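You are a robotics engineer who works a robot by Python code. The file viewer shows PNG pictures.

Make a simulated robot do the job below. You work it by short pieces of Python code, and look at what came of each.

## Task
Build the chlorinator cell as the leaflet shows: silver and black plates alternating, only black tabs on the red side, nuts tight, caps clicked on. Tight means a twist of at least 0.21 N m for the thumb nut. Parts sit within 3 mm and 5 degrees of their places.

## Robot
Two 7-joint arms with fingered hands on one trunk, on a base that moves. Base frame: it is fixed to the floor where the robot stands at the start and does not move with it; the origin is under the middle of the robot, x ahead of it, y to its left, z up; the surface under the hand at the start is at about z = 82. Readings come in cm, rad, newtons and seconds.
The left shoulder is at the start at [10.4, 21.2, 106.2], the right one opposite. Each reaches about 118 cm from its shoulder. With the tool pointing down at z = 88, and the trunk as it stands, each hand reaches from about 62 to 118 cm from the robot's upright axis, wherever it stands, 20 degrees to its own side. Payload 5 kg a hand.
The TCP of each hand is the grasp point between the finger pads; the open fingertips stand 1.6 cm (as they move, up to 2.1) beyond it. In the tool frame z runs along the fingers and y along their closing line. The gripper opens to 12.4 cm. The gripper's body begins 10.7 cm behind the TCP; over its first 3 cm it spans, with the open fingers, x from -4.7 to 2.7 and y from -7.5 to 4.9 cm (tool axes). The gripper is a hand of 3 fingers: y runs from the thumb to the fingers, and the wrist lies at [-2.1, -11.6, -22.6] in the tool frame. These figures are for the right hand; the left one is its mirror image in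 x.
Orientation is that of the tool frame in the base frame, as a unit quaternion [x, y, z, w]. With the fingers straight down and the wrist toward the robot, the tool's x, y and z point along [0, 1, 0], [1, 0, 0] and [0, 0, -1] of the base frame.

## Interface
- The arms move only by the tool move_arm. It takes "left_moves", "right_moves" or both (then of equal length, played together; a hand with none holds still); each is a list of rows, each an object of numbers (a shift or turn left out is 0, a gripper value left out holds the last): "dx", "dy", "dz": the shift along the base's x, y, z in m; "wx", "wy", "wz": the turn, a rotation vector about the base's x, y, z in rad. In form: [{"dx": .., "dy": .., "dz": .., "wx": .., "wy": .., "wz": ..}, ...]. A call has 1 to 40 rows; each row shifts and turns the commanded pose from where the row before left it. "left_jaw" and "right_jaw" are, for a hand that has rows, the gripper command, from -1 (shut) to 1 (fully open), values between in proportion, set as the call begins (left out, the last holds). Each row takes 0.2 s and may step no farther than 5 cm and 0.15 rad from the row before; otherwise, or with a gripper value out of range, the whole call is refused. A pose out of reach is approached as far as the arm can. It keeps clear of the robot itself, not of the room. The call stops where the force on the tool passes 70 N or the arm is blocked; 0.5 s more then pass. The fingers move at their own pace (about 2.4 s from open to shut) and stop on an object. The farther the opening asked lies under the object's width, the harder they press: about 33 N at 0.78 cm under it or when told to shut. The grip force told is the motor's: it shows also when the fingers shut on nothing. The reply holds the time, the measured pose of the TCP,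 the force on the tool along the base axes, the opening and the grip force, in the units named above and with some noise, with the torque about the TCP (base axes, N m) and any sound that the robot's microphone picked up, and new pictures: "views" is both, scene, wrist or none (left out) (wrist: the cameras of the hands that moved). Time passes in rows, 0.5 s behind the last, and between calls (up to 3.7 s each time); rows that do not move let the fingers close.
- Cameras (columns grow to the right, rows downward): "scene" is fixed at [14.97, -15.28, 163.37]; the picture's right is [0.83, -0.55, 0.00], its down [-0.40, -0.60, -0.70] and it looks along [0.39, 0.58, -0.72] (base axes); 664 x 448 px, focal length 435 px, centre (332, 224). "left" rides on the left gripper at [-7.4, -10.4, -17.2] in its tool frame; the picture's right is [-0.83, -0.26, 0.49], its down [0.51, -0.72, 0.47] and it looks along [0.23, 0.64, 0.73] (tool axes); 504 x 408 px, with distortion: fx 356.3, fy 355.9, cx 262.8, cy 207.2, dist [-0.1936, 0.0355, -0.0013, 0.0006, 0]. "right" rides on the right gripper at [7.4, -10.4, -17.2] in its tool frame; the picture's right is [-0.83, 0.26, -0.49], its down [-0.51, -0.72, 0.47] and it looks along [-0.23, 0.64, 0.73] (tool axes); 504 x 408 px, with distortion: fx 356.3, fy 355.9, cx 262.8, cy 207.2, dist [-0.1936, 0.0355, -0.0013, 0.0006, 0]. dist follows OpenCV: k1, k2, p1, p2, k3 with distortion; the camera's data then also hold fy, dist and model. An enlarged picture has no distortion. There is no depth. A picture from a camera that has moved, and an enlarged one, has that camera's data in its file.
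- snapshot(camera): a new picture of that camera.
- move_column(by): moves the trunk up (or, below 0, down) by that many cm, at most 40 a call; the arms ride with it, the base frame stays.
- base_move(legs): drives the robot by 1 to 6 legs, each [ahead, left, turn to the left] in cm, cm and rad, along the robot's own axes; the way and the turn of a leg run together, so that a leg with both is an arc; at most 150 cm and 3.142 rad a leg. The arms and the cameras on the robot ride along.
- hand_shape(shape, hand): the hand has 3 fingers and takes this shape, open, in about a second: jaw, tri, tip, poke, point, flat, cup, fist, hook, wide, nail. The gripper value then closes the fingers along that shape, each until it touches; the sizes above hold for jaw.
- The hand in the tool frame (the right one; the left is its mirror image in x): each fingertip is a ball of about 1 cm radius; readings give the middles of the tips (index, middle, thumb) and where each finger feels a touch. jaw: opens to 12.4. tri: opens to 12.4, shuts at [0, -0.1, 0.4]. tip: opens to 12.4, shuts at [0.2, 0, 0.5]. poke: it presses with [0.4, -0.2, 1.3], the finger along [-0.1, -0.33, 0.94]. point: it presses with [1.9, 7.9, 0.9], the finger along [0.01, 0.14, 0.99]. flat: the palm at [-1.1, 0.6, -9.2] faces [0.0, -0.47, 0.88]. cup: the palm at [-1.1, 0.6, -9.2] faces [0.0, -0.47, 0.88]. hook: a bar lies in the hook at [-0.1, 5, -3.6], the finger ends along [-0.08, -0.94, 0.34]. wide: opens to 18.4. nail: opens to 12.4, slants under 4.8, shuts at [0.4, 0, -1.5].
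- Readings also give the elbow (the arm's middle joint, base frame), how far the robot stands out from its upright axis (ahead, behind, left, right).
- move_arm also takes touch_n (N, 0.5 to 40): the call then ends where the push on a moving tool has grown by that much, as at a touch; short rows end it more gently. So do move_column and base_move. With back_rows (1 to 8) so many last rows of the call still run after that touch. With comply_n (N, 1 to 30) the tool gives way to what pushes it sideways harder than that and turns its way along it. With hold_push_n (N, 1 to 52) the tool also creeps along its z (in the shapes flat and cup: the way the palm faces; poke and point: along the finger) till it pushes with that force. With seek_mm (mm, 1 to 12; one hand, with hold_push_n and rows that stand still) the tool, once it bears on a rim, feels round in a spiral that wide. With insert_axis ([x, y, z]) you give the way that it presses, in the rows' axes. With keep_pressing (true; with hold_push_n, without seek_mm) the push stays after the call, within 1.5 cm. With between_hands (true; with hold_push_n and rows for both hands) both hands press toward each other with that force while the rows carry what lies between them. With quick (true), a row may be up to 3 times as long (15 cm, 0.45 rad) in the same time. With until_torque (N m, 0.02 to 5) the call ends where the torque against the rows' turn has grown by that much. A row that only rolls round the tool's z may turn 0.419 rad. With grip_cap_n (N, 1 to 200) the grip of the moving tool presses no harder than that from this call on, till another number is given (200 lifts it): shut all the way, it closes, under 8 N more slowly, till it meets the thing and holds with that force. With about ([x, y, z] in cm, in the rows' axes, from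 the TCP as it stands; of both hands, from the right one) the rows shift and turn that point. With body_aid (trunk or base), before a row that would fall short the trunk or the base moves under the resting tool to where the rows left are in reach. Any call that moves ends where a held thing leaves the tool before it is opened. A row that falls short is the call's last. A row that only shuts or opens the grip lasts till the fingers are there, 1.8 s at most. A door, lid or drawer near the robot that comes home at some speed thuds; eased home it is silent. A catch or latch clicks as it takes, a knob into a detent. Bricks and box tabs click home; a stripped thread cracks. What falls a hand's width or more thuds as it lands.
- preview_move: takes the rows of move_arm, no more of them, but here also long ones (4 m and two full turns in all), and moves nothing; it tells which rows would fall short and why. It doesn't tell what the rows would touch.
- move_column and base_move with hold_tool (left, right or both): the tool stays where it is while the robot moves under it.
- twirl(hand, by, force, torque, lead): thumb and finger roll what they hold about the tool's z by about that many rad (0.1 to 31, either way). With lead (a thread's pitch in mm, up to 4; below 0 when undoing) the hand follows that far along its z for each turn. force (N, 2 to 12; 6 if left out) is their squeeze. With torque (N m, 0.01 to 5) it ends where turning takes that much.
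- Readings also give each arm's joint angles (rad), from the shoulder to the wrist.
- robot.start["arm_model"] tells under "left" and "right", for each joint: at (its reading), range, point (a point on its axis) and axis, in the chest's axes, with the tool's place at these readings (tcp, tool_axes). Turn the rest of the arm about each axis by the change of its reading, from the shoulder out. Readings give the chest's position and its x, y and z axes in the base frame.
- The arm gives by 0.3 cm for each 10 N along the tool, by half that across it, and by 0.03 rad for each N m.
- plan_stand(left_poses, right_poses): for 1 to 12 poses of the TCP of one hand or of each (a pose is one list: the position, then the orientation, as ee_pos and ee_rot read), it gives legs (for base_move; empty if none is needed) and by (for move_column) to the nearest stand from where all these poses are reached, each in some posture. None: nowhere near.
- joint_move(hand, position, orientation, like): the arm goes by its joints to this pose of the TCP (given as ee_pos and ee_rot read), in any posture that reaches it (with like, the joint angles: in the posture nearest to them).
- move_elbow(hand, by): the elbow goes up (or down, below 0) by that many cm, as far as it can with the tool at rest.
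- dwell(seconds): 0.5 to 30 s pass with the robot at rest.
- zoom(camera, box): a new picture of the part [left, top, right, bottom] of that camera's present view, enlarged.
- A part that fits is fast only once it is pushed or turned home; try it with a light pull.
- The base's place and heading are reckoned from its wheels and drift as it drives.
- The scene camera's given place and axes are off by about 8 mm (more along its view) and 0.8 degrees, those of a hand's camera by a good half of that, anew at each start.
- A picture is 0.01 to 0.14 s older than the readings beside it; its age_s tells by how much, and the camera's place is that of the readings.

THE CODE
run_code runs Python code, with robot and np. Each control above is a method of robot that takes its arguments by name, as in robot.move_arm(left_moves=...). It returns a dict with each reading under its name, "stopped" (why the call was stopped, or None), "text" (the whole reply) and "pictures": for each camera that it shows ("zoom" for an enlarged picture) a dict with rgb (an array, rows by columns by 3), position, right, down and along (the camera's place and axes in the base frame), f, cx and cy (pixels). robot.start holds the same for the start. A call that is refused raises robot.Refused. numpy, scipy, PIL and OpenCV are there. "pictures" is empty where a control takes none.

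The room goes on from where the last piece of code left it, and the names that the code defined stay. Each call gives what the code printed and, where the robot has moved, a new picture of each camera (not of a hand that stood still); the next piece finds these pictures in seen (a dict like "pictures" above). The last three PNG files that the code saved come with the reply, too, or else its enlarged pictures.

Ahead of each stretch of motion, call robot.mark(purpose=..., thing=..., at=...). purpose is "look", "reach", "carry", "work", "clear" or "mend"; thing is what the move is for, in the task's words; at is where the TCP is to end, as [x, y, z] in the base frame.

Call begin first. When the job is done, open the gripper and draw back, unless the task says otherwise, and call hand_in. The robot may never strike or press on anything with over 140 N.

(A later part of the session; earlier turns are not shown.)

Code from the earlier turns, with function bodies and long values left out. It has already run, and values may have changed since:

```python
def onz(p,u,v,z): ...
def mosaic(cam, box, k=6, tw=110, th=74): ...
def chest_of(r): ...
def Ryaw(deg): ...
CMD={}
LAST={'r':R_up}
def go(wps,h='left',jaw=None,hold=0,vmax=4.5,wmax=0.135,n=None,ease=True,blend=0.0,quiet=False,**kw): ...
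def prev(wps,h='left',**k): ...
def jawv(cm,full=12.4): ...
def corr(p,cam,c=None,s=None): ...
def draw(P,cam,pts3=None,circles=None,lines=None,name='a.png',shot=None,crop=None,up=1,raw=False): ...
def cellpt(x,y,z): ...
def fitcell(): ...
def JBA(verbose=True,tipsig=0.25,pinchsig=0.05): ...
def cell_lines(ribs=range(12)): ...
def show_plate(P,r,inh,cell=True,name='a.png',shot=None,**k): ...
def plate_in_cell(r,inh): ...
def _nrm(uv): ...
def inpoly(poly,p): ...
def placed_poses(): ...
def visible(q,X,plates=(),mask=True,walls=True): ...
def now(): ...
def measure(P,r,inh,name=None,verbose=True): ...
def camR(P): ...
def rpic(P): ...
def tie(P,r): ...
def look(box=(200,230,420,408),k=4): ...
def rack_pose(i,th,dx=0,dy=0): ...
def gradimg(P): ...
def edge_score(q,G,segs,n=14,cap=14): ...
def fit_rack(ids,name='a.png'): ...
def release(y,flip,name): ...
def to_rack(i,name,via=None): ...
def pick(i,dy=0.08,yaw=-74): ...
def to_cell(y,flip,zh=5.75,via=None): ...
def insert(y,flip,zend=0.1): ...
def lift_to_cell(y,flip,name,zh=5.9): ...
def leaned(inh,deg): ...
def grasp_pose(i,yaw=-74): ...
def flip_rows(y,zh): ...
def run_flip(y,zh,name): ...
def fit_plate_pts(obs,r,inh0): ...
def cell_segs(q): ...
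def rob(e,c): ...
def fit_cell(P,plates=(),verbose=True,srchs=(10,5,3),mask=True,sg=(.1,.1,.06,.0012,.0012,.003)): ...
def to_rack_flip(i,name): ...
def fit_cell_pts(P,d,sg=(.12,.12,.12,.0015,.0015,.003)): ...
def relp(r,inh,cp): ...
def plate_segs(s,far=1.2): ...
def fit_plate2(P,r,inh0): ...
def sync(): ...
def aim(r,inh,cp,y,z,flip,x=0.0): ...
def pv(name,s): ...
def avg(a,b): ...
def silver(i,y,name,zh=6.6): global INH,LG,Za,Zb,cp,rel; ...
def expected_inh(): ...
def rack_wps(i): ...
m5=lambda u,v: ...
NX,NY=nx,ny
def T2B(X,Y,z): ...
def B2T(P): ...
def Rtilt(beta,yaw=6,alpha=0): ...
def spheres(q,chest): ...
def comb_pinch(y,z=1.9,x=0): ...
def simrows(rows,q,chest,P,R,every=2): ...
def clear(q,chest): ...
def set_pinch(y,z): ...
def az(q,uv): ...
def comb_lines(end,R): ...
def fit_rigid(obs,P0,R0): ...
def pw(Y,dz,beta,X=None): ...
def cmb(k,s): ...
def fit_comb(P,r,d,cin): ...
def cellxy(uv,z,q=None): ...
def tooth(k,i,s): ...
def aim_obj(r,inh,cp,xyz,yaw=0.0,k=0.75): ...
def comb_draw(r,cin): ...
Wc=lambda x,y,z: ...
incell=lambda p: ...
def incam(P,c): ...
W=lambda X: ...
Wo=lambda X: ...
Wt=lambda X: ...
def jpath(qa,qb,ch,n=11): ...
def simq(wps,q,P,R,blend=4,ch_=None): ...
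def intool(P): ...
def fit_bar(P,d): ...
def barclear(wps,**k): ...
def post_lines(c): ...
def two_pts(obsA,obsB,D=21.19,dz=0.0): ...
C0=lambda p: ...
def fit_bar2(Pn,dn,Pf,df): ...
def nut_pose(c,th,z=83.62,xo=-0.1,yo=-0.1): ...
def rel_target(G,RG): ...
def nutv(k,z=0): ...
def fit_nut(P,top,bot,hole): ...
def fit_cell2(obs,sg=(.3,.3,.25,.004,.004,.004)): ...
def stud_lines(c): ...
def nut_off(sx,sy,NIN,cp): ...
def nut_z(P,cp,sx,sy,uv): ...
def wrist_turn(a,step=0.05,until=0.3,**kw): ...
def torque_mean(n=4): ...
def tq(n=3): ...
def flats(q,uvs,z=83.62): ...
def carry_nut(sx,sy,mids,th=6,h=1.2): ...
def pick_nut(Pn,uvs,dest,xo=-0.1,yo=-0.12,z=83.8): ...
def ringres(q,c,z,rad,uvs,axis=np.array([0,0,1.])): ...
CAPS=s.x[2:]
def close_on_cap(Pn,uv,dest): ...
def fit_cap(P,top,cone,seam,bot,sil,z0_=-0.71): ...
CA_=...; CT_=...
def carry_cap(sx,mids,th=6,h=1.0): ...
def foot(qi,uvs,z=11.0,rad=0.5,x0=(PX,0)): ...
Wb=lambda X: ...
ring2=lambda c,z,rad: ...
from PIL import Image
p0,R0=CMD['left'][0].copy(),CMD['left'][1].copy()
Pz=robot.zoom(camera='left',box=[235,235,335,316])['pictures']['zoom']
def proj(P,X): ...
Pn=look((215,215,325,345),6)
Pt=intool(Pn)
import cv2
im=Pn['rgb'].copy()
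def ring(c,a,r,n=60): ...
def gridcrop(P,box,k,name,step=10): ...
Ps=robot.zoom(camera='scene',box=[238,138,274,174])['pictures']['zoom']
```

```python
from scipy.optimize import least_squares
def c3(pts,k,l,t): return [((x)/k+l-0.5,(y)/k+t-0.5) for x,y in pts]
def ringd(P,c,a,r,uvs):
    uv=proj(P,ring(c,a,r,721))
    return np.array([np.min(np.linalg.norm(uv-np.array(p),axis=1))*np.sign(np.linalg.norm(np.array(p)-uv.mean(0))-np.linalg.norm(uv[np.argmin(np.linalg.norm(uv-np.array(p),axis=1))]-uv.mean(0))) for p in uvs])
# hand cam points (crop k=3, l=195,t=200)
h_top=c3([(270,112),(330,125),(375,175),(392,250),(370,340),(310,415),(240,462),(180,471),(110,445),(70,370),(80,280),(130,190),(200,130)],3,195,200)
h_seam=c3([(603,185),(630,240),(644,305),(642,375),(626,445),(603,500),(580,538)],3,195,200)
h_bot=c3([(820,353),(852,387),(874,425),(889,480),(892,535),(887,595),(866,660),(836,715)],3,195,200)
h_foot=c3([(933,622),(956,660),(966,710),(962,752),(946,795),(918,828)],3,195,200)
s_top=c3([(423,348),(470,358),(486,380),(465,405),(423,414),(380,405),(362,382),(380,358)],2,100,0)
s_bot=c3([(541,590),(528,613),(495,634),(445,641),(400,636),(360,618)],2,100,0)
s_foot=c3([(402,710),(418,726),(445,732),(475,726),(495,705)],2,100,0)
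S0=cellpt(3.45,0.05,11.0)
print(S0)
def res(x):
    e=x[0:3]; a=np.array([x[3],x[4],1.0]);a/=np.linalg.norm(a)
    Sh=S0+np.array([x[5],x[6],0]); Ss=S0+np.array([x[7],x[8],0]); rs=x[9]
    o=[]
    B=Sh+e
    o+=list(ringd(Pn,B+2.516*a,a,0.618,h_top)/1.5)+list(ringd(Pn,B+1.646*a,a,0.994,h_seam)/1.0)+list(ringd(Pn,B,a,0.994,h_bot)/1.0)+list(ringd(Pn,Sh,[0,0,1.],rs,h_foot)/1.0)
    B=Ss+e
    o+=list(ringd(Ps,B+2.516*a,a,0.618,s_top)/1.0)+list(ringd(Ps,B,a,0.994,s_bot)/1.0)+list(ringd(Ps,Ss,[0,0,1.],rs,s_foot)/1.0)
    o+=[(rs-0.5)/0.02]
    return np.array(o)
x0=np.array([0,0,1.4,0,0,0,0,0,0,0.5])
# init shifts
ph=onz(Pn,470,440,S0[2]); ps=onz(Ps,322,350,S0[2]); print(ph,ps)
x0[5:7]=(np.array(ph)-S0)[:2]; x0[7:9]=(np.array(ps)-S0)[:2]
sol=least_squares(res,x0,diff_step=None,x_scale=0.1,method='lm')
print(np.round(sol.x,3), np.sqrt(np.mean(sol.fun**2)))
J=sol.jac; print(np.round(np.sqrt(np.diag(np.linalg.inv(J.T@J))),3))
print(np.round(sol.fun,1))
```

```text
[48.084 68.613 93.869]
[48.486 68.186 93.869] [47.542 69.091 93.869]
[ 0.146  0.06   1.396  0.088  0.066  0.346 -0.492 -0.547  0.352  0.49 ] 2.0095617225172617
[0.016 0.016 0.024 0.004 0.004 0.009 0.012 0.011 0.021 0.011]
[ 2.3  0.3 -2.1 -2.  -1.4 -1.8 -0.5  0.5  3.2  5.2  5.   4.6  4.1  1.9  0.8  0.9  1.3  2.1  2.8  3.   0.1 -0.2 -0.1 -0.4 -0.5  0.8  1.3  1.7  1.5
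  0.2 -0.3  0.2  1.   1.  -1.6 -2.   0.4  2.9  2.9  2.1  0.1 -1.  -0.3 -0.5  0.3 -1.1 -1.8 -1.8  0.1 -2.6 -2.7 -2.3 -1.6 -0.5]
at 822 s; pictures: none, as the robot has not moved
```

```python
h_sil=c3([(660,223),(720,270),(780,318)],3,195,200)
s_silR=c3([(529,470),(534,520),(540,570)],2,100,0)
def sild(P,B,a,r,uvs):
    o=[]
    for (u,v) in uvs:
        d=np.asarray(P['along'])+(u-P['cx'])/P['f']*np.asarray(P['right'])+(v-P['cy'])/P['f']*np.asarray(P['down'])
        n=np.cross(d,a);n/=np.linalg.norm(n)
        o.append((abs((B-np.asarray(P['position']))@n)-r)*P['f']/np.linalg.norm(B-np.asarray(P['position'])))
    return np.array(o)
def res(x):
    e=x[0:3]; a=np.array([x[3],x[4],1.0]);a/=np.linalg.norm(a)
    Sh=S0+np.array([x[5],x[6],0]); Ss=S0+np.array([x[7],x[8],0]); rs=x[9]; rt,H,hs,R_=x[10:14]
    o=[]
    B=Sh+e
    o+=list(ringd(Pn,B+H*a,a,rt,h_top)/1.5)+list(ringd(Pn,B+hs*a,a,R_,h_seam)/1.0)+list(ringd(Pn,B,a,R_,h_bot)/1.0)+list(ringd(Pn,Sh,[0,0,1.],rs,h_foot)/1.0)+list(sild(Pn,B,a,R_,h_sil))
    B=Ss+e
    o+=list(ringd(Ps,B+H*a,a,rt,s_top)/1.0)+list(ringd(Ps,B,a,R_,s_bot)/1.0)+list(ringd(Ps,Ss,[0,0,1.],rs,s_foot)/1.0)+list(sild(Ps,B,a,R_,s_silR))+list(sild(Ps,Ss,np.array([0,0,1.]),rs,c3([(392,650),(398,690),(492,645),(495,690)],2,100,0)))
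    o+=[(rs-0.5)/0.02,(R_-1.0)/0.02,(H-2.5)/0.05,(hs-1.646)/0.05]
    return np.array(o)
x0=np.r_[sol.x,0.6,2.5,1.646,1.0]
sol=least_squares(res,x0,x_scale=0.1,method='lm')
print(np.round(sol.x,3), np.sqrt(np.mean(sol.fun**2)))
J=sol.jac; print(np.round(np.sqrt(np.diag(np.linalg.inv(J.T@J))),3))
print(np.round(sol.fun,1))
```

```text
[ 0.135  0.094  1.35   0.12   0.088  0.362 -0.495 -0.549  0.381  0.493  0.652  2.481  1.548  1.021] 1.3801913491705016
[0.016 0.019 0.026 0.007 0.006 0.008 0.01  0.009 0.019 0.008 0.005 0.015 0.017 0.009]
[ 0.4 -1.  -1.8 -0.5  0.5 -0.4 -0.5 -1.2 -0.4  1.6  2.3  2.4  2.1  1.1 -0.7 -0.8 -0.6  0.2  0.7  0.7 -0.4 -0.6 -0.6 -0.6 -0.5  0.9  1.3  1.4  0.2
 -0.6 -0.5  0.4  1.6  1.8  1.5  1.3  0.8 -1.6 -2.7 -2.   2.1  3.1  2.3 -0.8 -1.6 -0.1 -0.7  0.4 -0.7 -1.8 -3.1 -0.8 -2.5 -2.1 -1.4 -0.9 -2.3 -1.4
  0.1 -0.8 -0.5  1.8 -0.1 -0.4  1.1 -0.4 -2. ]
at 822 s; pictures: none, as the robot has not moved
```

```python
p0=CMD['left'][0].copy()
tgt=p0+np.array([-0.16,-0.10,0.05])
robot.mark(purpose='carry',thing='blue cap',at=[float(x) for x in tgt])
r=go([(tgt,R0)],n=2,hold=1,grip_cap_n=10)
Pn=look((215,215,325,345),6)
gridcrop(Pn,(195,200,545,500),3,'a.png')
Ps=robot.zoom(camera='scene',box=[238,138,274,174])['pictures']['zoom']
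gridcrop(Ps,(100,0,560,448),2,'b.png',20)
```

```text
left t 822.5 pos [47.94 68.8  97.6 ] rpy [0.   0.   5.84] cmd [47.98 68.6  97.5 ] F [1.0, -0.6, 0.7] T [-0.02, -0.01, 0.03] open 1.88 gf 10.2 stopped None
   >> left_touch: [[-0.28, 0.93, 0.39], -, [0.0, -0.93, 0.21]]
   >> left joints allow a turn about the tool's z of: [3.142, -2.094]
at 823 s; pictures: scene, a.png, b.png
```

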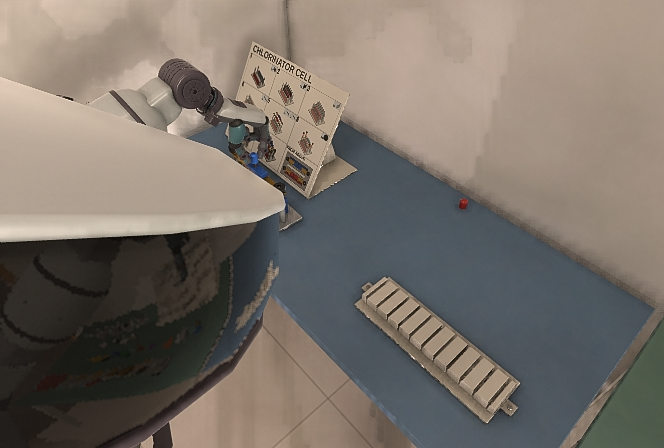

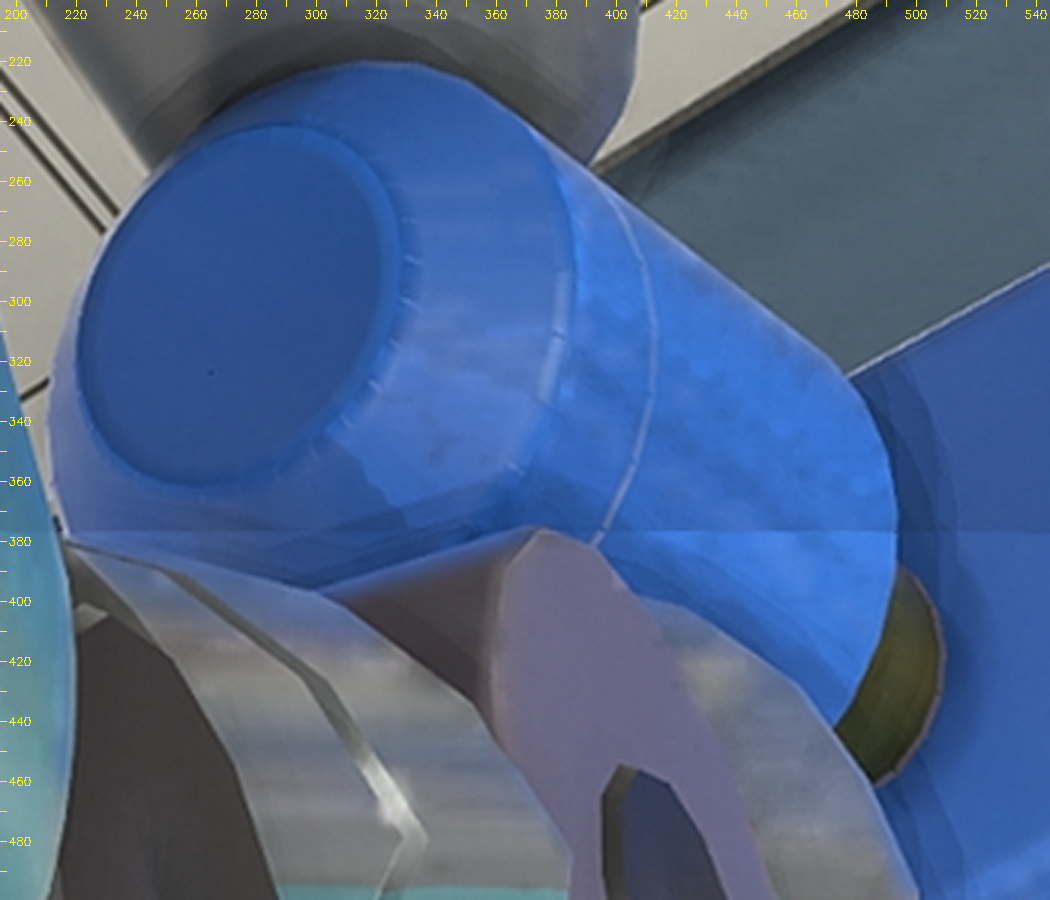

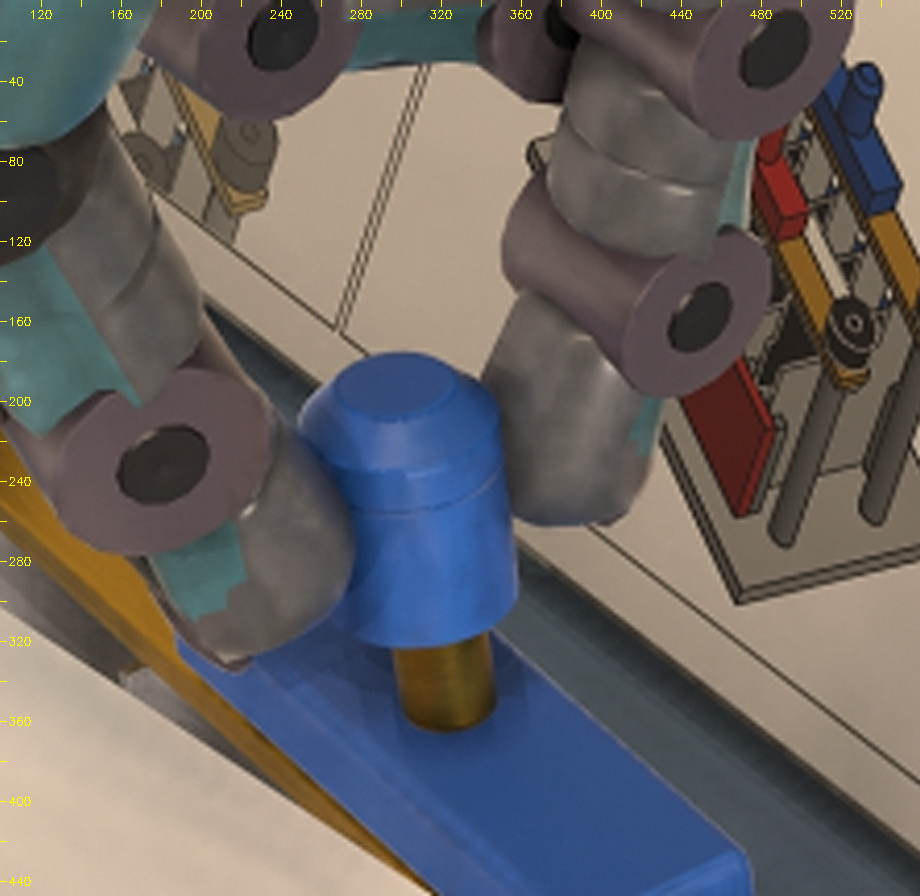

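```python
def joint_fit(Pn,Ps,S0,h_top,h_seam,h_bot,h_foot,h_sil,s_top,s_bot,s_foot,s_silR,s_stud,x0):
    def res(x):
        e=x[0:3]; a=np.array([x[3],x[4],1.0]);a/=np.linalg.norm(a)
        Sh=S0+np.array([x[5],x[6],0]); Ss=S0+np.array([x[7],x[8],0]); rs=x[9]; rt,H,hs,R_=x[10:14]
        o=[]
        B=Sh+e
        o+=list(ringd(Pn,B+H*a,a,rt,h_top)/1.5)+list(ringd(Pn,B+hs*a,a,R_,h_seam)/1.0)+list(ringd(Pn,B,a,R_,h_bot)/1.0)+list(ringd(Pn,Sh,[0,0,1.],rs,h_foot)/1.0)+list(sild(Pn,B,a,R_,h_sil))
        B=Ss+e
        o+=list(ringd(Ps,B+H*a,a,rt,s_top)/1.0)+list(ringd(Ps,B,a,R_,s_bot)/1.0)+list(ringd(Ps,Ss,[0,0,1.],rs,s_foot)/1.0)+list(sild(Ps,B,a,R_,s_silR))+list(sild(Ps,Ss,np.array([0,0,1.]),rs,s_stud))
        o+=[(rs-0.5)/0.02,(R_-1.0)/0.02,(H-2.5)/0.05,(hs-1.646)/0.05]
        return np.array(o)
    sol=least_squares(res,x0,x_scale=0.1,method='lm')
    print(np.round(sol.x,3), np.sqrt(np.mean(sol.fun**2)))
    return sol
h_top=c3([(285,122),(345,138),(388,190),(403,262),(380,350),(322,425),(255,473),(190,484),(120,458),(80,380),(90,285),(140,200),(210,140)],3,195,200)
h_seam=c3([(612,195),(638,245),(656,315),(654,385),(640,450),(617,505),(597,545)],3,195,200)
h_bot=c3([(828,355),(862,392),(882,430),(895,480),(897,535),(891,595),(870,660),(838,720)],3,195,200)
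h_foot=c3([(916,578),(936,612),(946,655),(941,700),(926,742),(898,776)],3,195,200)
h_sil=c3([(660,225),(720,271),(780,317)],3,195,200)
s_top=c3([(396,352),(443,362),(459,384),(438,409),(396,418),(353,409),(334,386),(353,362)],2,100,0)
s_bot=c3([(517,596),(505,619),(472,640),(422,647),(377,642),(337,624)],2,100,0)
s_silR=c3([(502,470),(508,520),(515,570)],2,100,0)
s_stud=c3([(393,655),(398,690),(492,645),(495,690)],2,100,0)
sol=joint_fit(Pn,Ps,S0,h_top,h_seam,h_bot,h_foot,h_sil,s_top,s_bot,s_foot,s_silR,s_stud,sol.x)
print(LAST['r']['left_joint angles'])
```

```text
[-0.142 -0.009  1.47   0.097  0.09   0.455 -0.312 -0.552  0.381  0.492  0.65   2.49   1.524  1.006] 1.2391224608397575
[-0.171, 0.951, 0.792, 1.918, 1.121, -1.25, -0.016]
at 823 s; pictures: none, as the robot has not moved
```

```python
p0=CMD['left'][0].copy()
tgt=p0+np.array([0.11,0.0,-0.03])
robot.mark(purpose='carry',thing='blue cap',at=[float(x) for x in tgt])
r=go([(tgt,R0)],n=2,hold=1,grip_cap_n=15)
Pn=look((215,215,325,345),6)
gridcrop(Pn,(195,200,545,500),3,'a.png')
Ps=robot.zoom(camera='scene',box=[238,138,274,174])['pictures']['zoom']
gridcrop(Ps,(100,0,560,448),2,'b.png',20)
```

```text
left t 823.2 pos [48.11 68.83 97.49] rpy [0.   0.   5.84] cmd [48.09 68.6  97.47] F [1.4, -0.6, -0.1] T [0.01, -0.01, 0.01] open 1.88 gf 15.3 stopped None
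   >> left_touch: [[-0.33, 0.98, 0.34], -, [-0.02, -0.97, 0.19]]
   >> left joints allow a turn about the tool's z of: [3.142, -2.094]
at 823 s; pictures: scene, a.png, b.png
```

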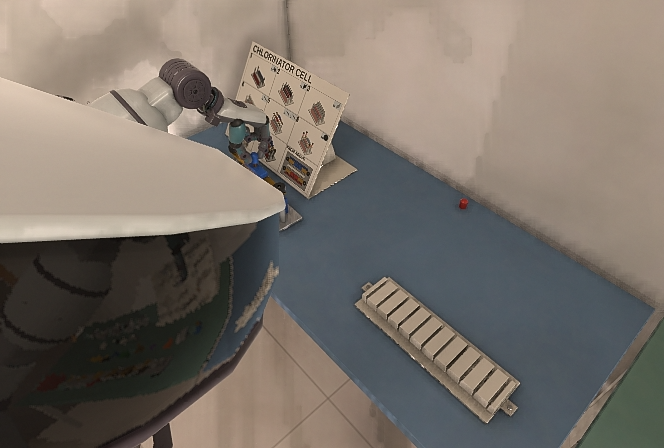

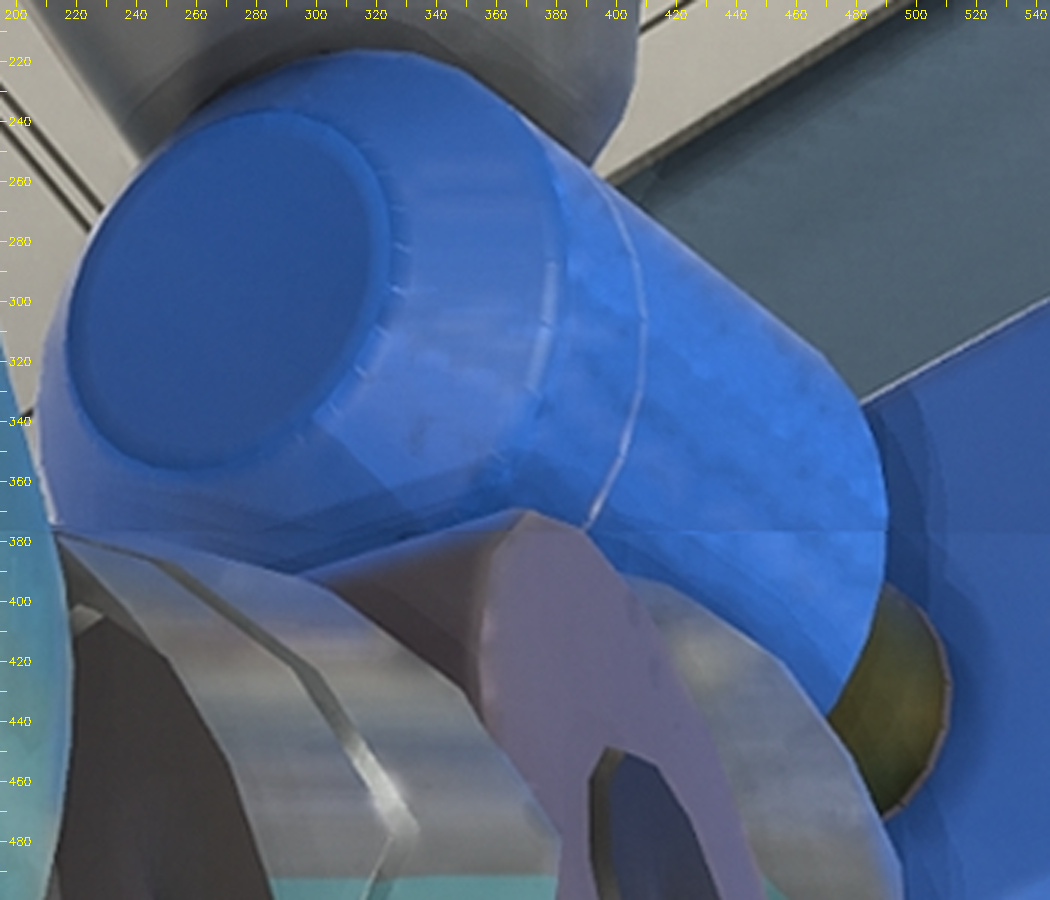

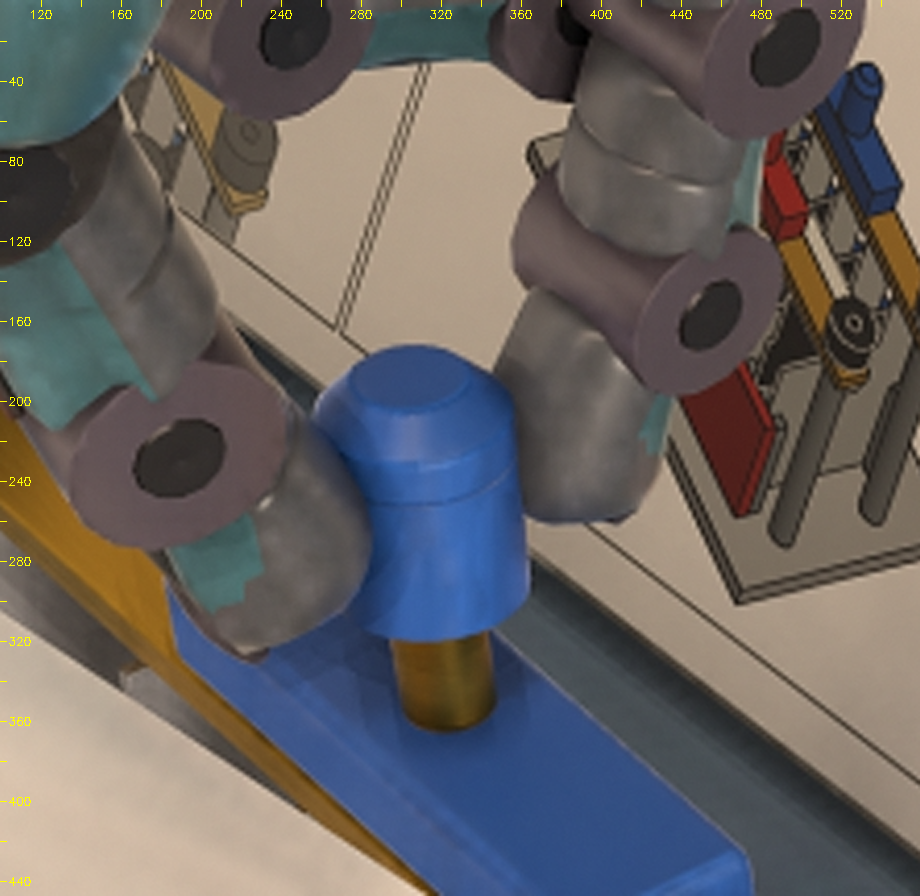

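```python
p0=CMD['left'][0].copy()
robot.mark(purpose='work',thing='blue cap',at=[float(x) for x in p0+[0,0,-1.4]])
r=robot.move_arm(left_moves=[{} for _ in range(5)],hold_push_n=10,seek_mm=2)
LAST['r']=r
print('\n'.join(l for l in r['text'].split('\n') if not l.startswith('right')))
Pn=look((215,215,325,345),6)
gridcrop(Pn,(195,200,545,500),3,'a.png')
Ps=robot.zoom(camera='scene',box=[238,138,274,174])['pictures']['zoom']
gridcrop(Ps,(100,0,560,448),2,'b.png',20)
```

```text
t: 827.9
left_ee_pos: [48.0, 68.66, 95.83]
left_ee_rot: [0.67, 0.742, 0.001, 0.001]
left_contact_force: [-2.8, -1.0, 2.2]
left_mean force: [-1.15, 0.15, 4.1]
left_torque: [0.01, -0.07, 0.0]
left_opening: 1.8
left_finger_force: 14.8
left_shape: tip
left_fingertips: [[-0.32, 1.66, 0.41], [1.31, -0.32, -7.11], [0.06, -1.78, 0.25]]
left_touch: [[-0.28, 0.8, 0.39], -, [-0.12, -1.01, 0.24]]
left_joint angles: [-0.168, 0.939, 0.768, 1.908, 1.107, -1.225, -0.024]
left_elbow: [-5.51, 61.32, 106.8]
left joints allow a turn about the tool's z of: [3.142, -1.571]
the left tool went since the first touch: [0.01, 0.03, 0.02]
trunk travel left (down, up): [-49.8, 6.6]
robot x, y, heading: [-0.19, 0.18, -0.001]
stands out: [69.6, 26.0, 76.2, 71.8]
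chest position: [3.18, -0.1, 131.64]
chest axes: [[0.9405, 0.0001, -0.3397], [0.0, 1.0, 0.0002], [0.3397, -0.0001, 0.9405]]
heard: snap
stopped in row 5 (left hand): it sank and bears again, or is held from two sides; the commanded pose is now the measured one
at 828 s; pictures: scene, left, a.png, b.png
```

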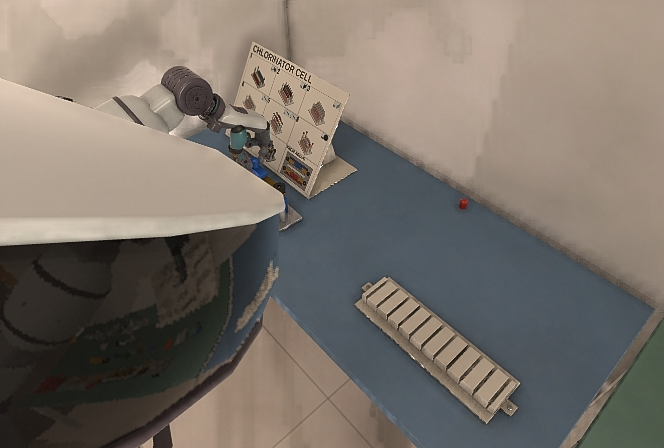

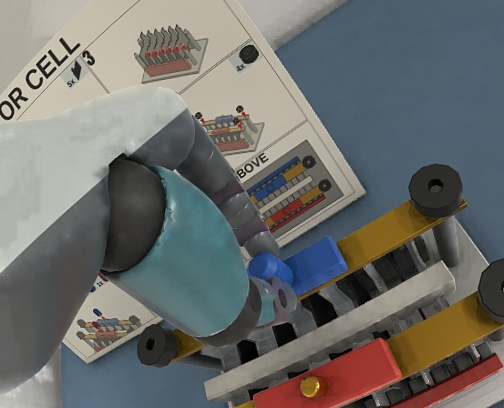

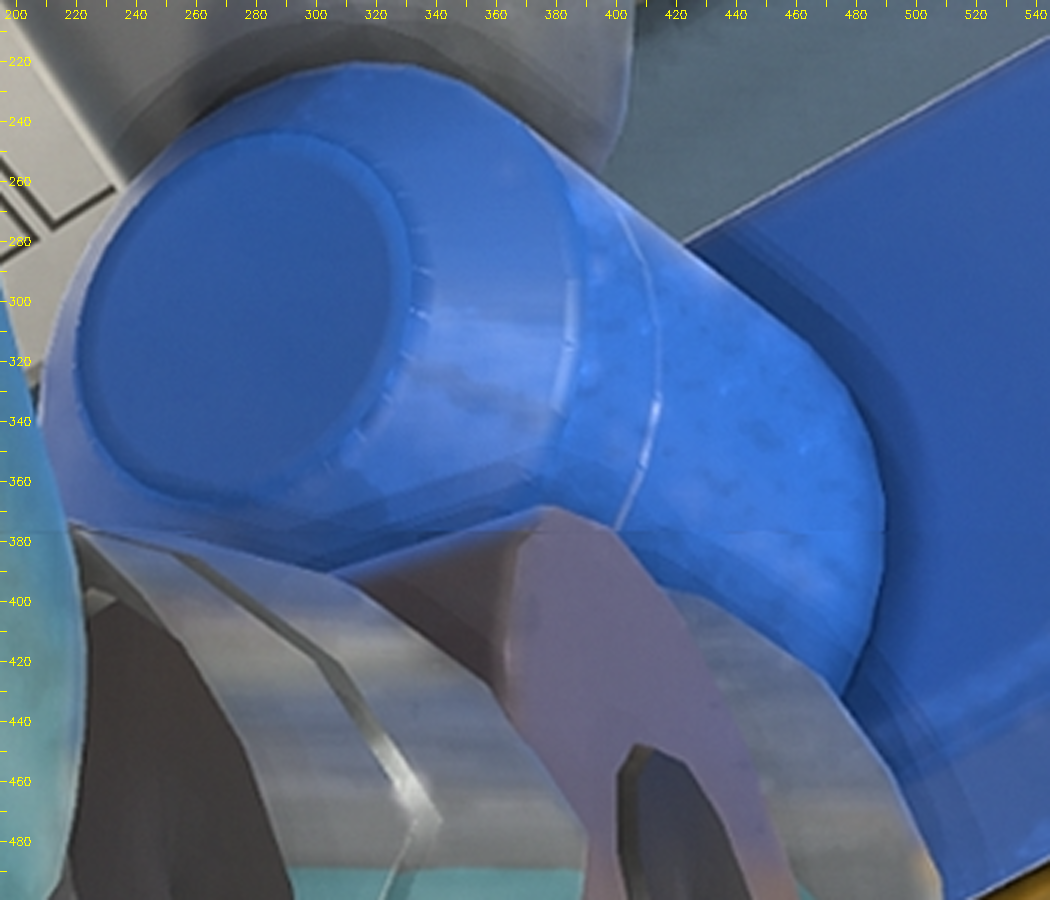

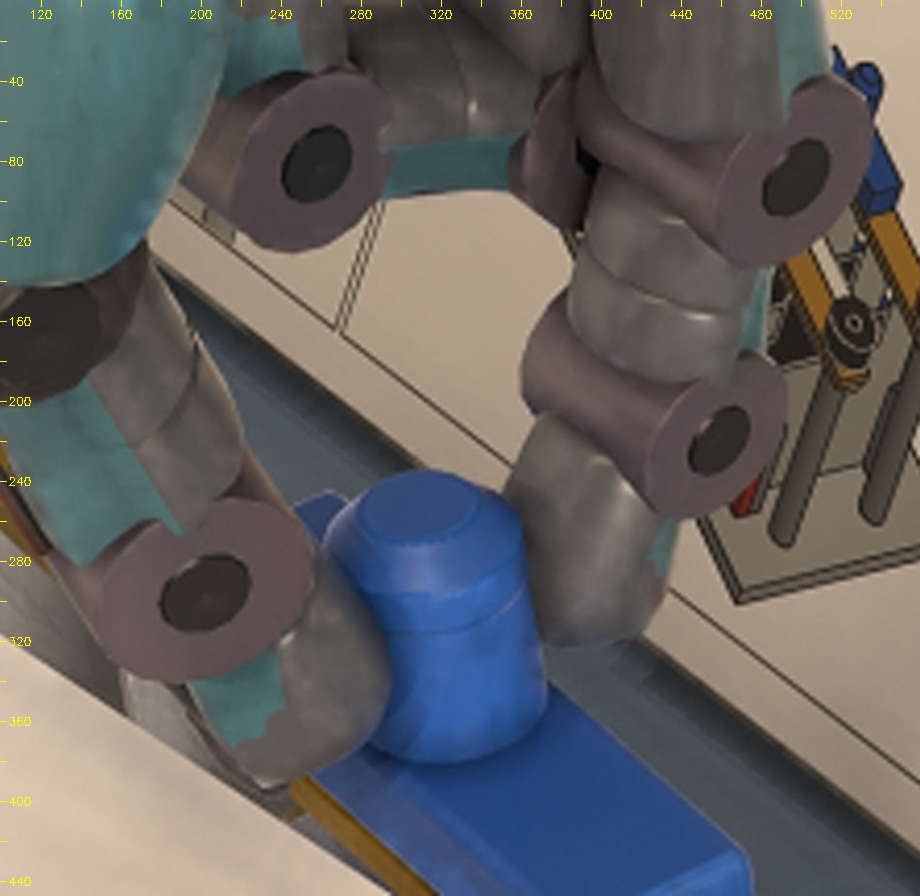

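```python
sync()
print(CMD['left'][0])
p0,R0=CMD['left'][0].copy(),CMD['left'][1].copy()
robot.mark(purpose='work',thing='blue cap',at=[float(x) for x in p0+[0,0,0.2]])
r=go([(p0+[0,0,0.36],R0)],n=8,ease=False,touch_n=3.5)
Ps=robot.zoom(camera='scene',box=[238,138,274,174])['pictures']['zoom']
gridcrop(Ps,(100,0,560,448),2,'b.png',20)
Pr=robot.zoom(camera='scene',box=[440,185,490,225])['pictures']['zoom']
gridcrop(Pr,(200,100,460,350),3,'c.png',10)
print(Pr['rgb'].shape,Pr['f'],Pr['cx'],Pr['cy'])
```

```text
[48.   68.66 95.83]
left t 829.9 pos [48.01 68.65 95.88] rpy [-0.01 -0.16  5.84] cmd [48.01 68.65 95.88] F [-1.9, -0.5, -1.8] T [0.03, -0.03, -0.02] open 1.75 gf 15.1 stopped stopped in row 7 (left hand): the force on the tool changed by as much as was asked; the commanded pose now lies on the row's line, as far along as the tool got
   >> left_touch: [[-0.3, 0.88, 0.41], -, [-0.12, -0.95, 0.18]]
   >> left joints allow a turn about the tool's z of: [3.142, -1.571]
   >> stopped in row 7 (left hand): the force on the tool changed by as much as was asked; the commanded pose now lies on the row's line, as far along as the tool got
(448, 664, 3) 4868.5 -1157.6 436.8
at 830 s; pictures: scene, b.png, c.png
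```

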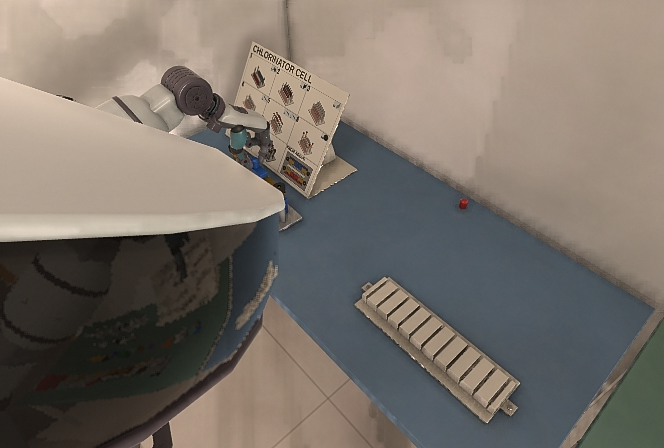

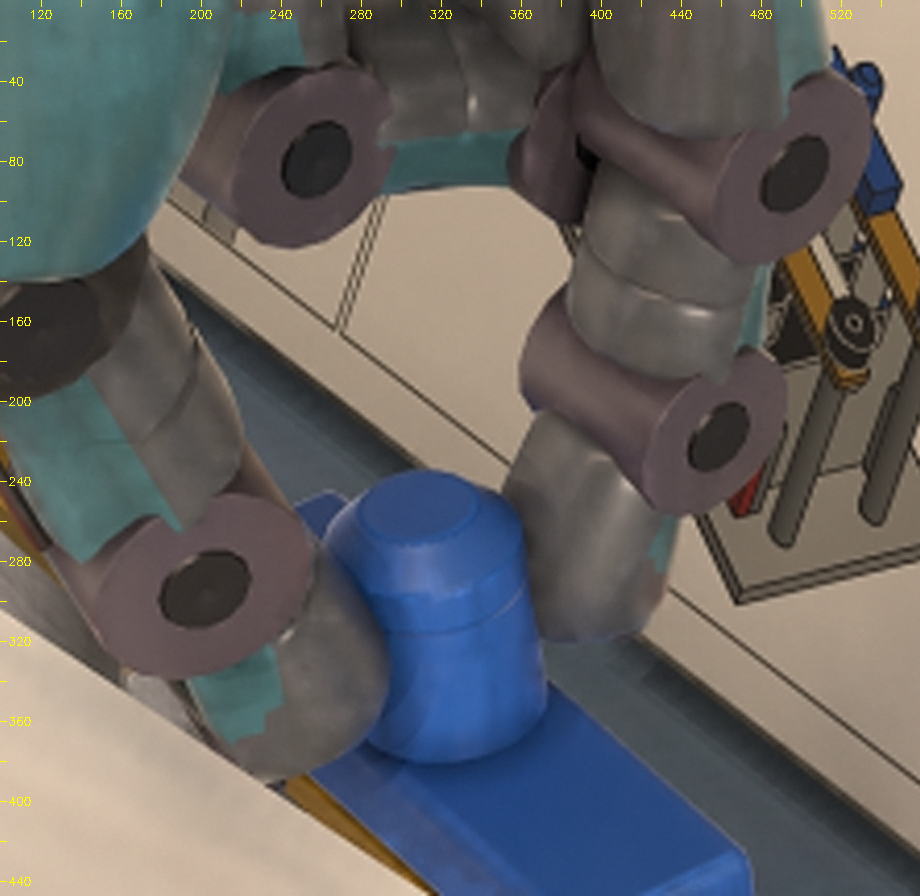

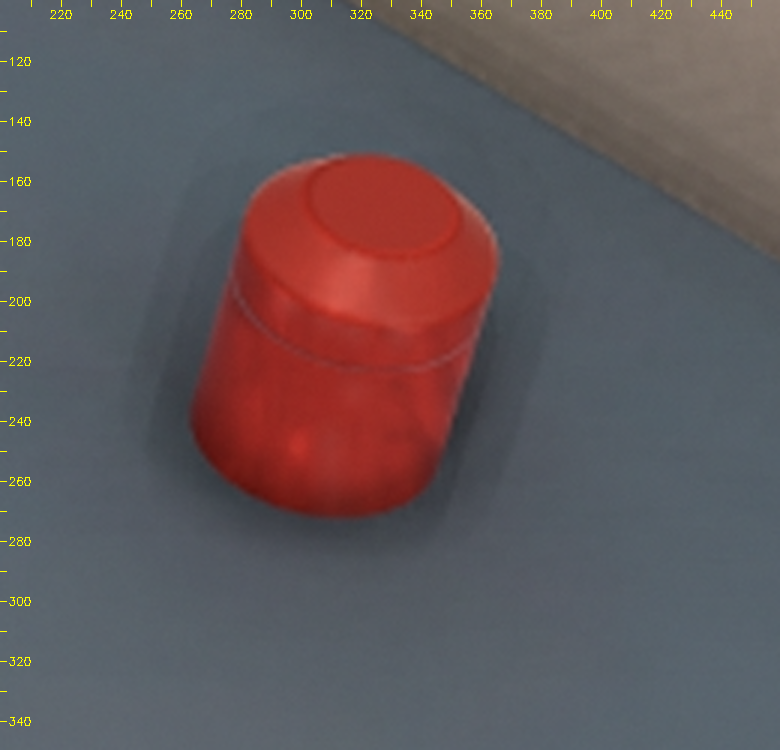

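```python
Prc=corr(Pr,'scene')
print(Prc['position'],Pr['position'])
print('top',onz(Prc,327.5,168.5,C0[2]-0.0+2.5) if hasattr(C0,'__len__') else C0)
print(C0)
for n in ('ZT','ZTAB','TZ','Z0','zt','WALL','CAPB','CAPR'):
    print(n, globals().get(n))
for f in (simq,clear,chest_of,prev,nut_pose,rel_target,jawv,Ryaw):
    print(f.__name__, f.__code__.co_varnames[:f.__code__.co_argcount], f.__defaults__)
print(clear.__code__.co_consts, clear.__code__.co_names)
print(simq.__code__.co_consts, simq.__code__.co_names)
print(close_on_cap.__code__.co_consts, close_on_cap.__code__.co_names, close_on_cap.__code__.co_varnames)
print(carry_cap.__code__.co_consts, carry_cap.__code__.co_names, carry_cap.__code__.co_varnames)
```

```text
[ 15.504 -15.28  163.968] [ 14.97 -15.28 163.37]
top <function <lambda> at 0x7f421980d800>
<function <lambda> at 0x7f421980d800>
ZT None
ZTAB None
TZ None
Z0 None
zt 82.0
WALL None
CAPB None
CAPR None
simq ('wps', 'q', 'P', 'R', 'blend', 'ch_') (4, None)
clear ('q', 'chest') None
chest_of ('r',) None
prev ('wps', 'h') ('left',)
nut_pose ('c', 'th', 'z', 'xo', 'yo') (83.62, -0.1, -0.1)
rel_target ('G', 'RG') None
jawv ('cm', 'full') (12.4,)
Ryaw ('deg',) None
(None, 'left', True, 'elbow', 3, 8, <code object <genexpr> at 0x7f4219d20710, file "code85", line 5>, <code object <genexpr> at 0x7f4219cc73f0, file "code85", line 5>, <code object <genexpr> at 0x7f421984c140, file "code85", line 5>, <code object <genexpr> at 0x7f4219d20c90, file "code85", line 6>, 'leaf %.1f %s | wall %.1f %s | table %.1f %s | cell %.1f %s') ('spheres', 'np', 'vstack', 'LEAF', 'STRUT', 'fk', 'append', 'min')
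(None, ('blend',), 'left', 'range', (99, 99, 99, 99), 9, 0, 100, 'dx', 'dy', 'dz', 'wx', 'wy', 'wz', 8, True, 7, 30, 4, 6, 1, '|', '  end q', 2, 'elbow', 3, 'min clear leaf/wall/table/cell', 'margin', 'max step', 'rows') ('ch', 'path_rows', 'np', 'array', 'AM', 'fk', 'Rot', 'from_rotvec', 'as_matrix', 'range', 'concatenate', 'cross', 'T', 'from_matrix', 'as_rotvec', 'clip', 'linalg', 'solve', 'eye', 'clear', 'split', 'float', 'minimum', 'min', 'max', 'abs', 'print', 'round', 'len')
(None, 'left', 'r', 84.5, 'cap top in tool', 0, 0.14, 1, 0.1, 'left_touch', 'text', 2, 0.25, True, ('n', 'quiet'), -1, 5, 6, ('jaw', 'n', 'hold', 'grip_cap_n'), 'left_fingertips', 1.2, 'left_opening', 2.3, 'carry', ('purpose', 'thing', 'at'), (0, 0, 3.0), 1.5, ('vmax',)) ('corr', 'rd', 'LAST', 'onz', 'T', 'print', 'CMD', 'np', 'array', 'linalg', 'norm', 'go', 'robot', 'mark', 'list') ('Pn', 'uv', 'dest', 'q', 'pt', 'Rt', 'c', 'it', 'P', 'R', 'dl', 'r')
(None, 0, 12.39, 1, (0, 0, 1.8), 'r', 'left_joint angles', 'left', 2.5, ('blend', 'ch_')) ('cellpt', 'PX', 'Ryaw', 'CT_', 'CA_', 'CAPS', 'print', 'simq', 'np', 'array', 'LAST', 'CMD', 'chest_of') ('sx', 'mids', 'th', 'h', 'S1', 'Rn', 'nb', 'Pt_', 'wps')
at 830 s; pictures: none, as the robot has not moved
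```

```python
for z in (84.5,84.6): print(onz(Prc,327.5,168.5,z))
print('bottom',onz(Prc,305,246,82.0))
q=np.array(LAST['r']['left_joint angles']); ch_=chest_of(LAST['r'])
Pc,Rc=CMD['left']
for yaw in (-40,-50,-60):
    G=np.array([92.45,36.04,83.85]); 
    wps=[(Pc+[0,0,5.0],Rc),(np.array([54,60,101.]),Ryaw(-14)),(np.array([68,46,98.]),Ryaw(yaw*0.75)),(G+[-4,2,9],Ryaw(yaw)),(G+[0,0,4.5],Ryaw(yaw)),(G,Ryaw(yaw))]
    print('yaw',yaw)
    simq(wps,q,Pc,Rc,blend=4,ch_=ch_)
    print(prev(wps))
```

```text
[92.493 35.976 84.5  ]
[92.396 35.911 84.6  ]
bottom [92.439 35.928 82.   ]
yaw -40
  end q [ 1.28  0.53 -0.58  0.83  1.2  -1.11 -0.78] elbow [ 41.  43. 108.] min clear leaf/wall/table/cell [10.1  0.5  4.   5.3] margin 0.58 max step 0.35 rows 17
every row is in reach
left fingertips at the last pose, as now bent (base frame): [[93.6, 34.9, 83.5], [93.2, 37.4, 91.0], [91.2, 37.3, 83.6]]
None
yaw -50
  end q [ 1.34  0.49 -0.59  0.7   1.29 -1.18 -1.03] elbow [ 43.  42. 110.] min clear leaf/wall/table/cell [9.2 0.6 4.  5.3] margin 0.58 max step 0.36 rows 17
every row is in reach
left fingertips at the last pose, as now bent (base frame): [[93.4, 34.8, 83.5], [93.4, 37.2, 91.0], [91.4, 37.6, 83.6]]
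None
yaw -60
  end q [ 1.43  0.44 -0.61  0.5   1.36 -1.26 -1.29] elbow [ 45.  39. 113.] min clear leaf/wall/table/cell [8.3 0.8 4.  5.3] margin 0.47 max step 0.34 rows 18
every row is in reach
left fingertips at the last pose, as now bent (base frame): [[93.1, 34.6, 83.5], [93.5, 37.1, 91.0], [91.7, 37.7, 83.6]]
None
at 830 s; pictures: scene
```

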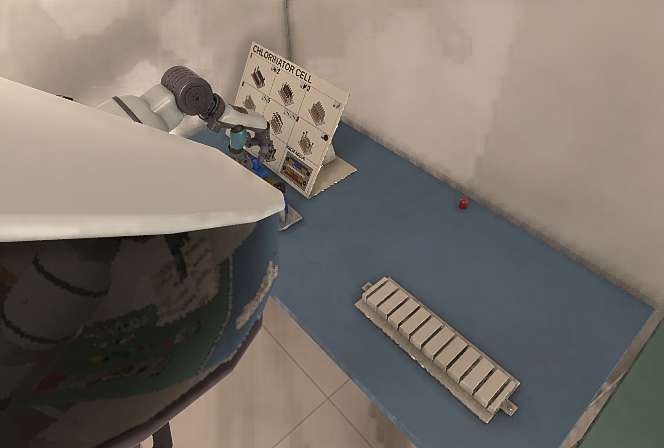

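```python
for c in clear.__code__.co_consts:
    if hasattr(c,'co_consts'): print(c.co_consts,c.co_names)
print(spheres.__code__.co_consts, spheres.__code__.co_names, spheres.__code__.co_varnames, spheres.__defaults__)
for yaw in (-50,-60,-70):
    wps=[(Pc+[0,0,5.0],Rc),(np.array([54,60,101.]),Ryaw(-14)),(np.array([68,46,98.]),Ryaw(yaw*0.75)),(G+[-4,2,9],Ryaw(yaw)),(G+[0,0,4.5],Ryaw(yaw)),(G,Ryaw(yaw))]
    o=simq(wps,q,Pc,Rc,blend=4,ch_=ch_)
    qq=o[0] if isinstance(o,tuple) else o
    print(clear(np.array(qq),ch_))
for uv in ((345,100),(460,185)):
    print(onz(Prc,*uv,82.0))
Pw=robot.zoom(camera='scene',box=[400,130,560,260])['pictures']['zoom']
```

```text
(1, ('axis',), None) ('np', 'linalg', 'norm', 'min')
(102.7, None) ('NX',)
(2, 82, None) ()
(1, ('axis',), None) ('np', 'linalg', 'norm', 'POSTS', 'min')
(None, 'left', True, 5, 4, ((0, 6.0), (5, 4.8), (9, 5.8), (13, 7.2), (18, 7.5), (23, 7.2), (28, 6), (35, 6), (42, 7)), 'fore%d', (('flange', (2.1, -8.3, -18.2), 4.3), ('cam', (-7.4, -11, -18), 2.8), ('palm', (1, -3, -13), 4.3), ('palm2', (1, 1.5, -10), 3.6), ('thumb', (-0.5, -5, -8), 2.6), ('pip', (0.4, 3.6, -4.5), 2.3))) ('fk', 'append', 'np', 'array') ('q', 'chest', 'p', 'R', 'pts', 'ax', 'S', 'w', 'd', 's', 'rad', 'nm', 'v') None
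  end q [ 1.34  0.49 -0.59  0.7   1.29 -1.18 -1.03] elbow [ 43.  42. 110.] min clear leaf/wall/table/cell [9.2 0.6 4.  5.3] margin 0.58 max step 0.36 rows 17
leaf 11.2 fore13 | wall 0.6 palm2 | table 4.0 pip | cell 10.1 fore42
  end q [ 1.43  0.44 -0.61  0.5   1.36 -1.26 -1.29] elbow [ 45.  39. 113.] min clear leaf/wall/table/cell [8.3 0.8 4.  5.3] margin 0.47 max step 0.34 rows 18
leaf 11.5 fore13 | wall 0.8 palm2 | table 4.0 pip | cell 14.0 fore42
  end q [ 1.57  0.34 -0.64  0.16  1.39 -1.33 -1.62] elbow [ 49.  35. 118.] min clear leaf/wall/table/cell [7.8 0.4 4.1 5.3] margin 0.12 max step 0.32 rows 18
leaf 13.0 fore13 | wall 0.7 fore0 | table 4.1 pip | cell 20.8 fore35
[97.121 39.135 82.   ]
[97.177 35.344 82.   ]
at 830 s; pictures: 1621_zoom.png
```

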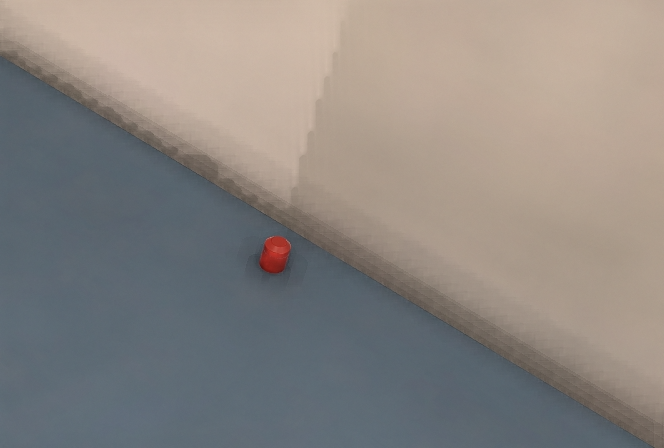

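```python
print(NX)
Pc,Rc=CMD['left'][0].copy(),CMD['left'][1].copy()
robot.mark(purpose='clear',thing='blue cap',at=[float(x) for x in Pc+[0,0,0.6]])
r=go([(Pc,Rc)],n=3,jaw=jawv(3.6))
print(r['left_opening'])
assert r['left_opening']>2.8
G=np.array([92.47,35.98,83.85]); RG=Ryaw(-55)
wps=[(Pc+[0,0,5.0],Rc),(np.array([54,60,101.]),Ryaw(-14)),(np.array([68,46,98.]),Ryaw(-41)),(G+[-5,2,10],RG),(G+[-0.8,0,4.5],RG)]
robot.mark(purpose='reach',thing='red cap',at=[float(x) for x in G])
r=go(wps,blend=4,vmax=4.0,wmax=0.11)
Pn=look((215,215,375,405),5)
gridcrop(Pn,(0,0,Pn['rgb'].shape[1],Pn['rgb'].shape[0]),1,'a.png',25)
```

```text
[0.99  0.144 0.   ]
left t 831.6 pos [48.12 68.58 96.02] rpy [0.   0.   5.84] cmd [48.01 68.65 95.88] F [-0.3, 0.1, 1.0] T [0.0, 0.0, 0.02] open 3.46 gf 0.1 stopped None
   >> left joints allow a turn about the tool's z of: [3.142, -1.571]
3.46
left t 836.1 pos [91.72 36.09 88.65] rpy [ -0.22   0.07 -54.98] cmd [91.67 35.98 88.35] F [-0.8, -0.2, 0.1] T [0.0, 0.02, 0.01] open 3.43 gf 0.0 stopped None
   >> left joints allow a turn about the tool's z of: [0.349, -2.967]
at 836 s; pictures: scene, left, a.png
```

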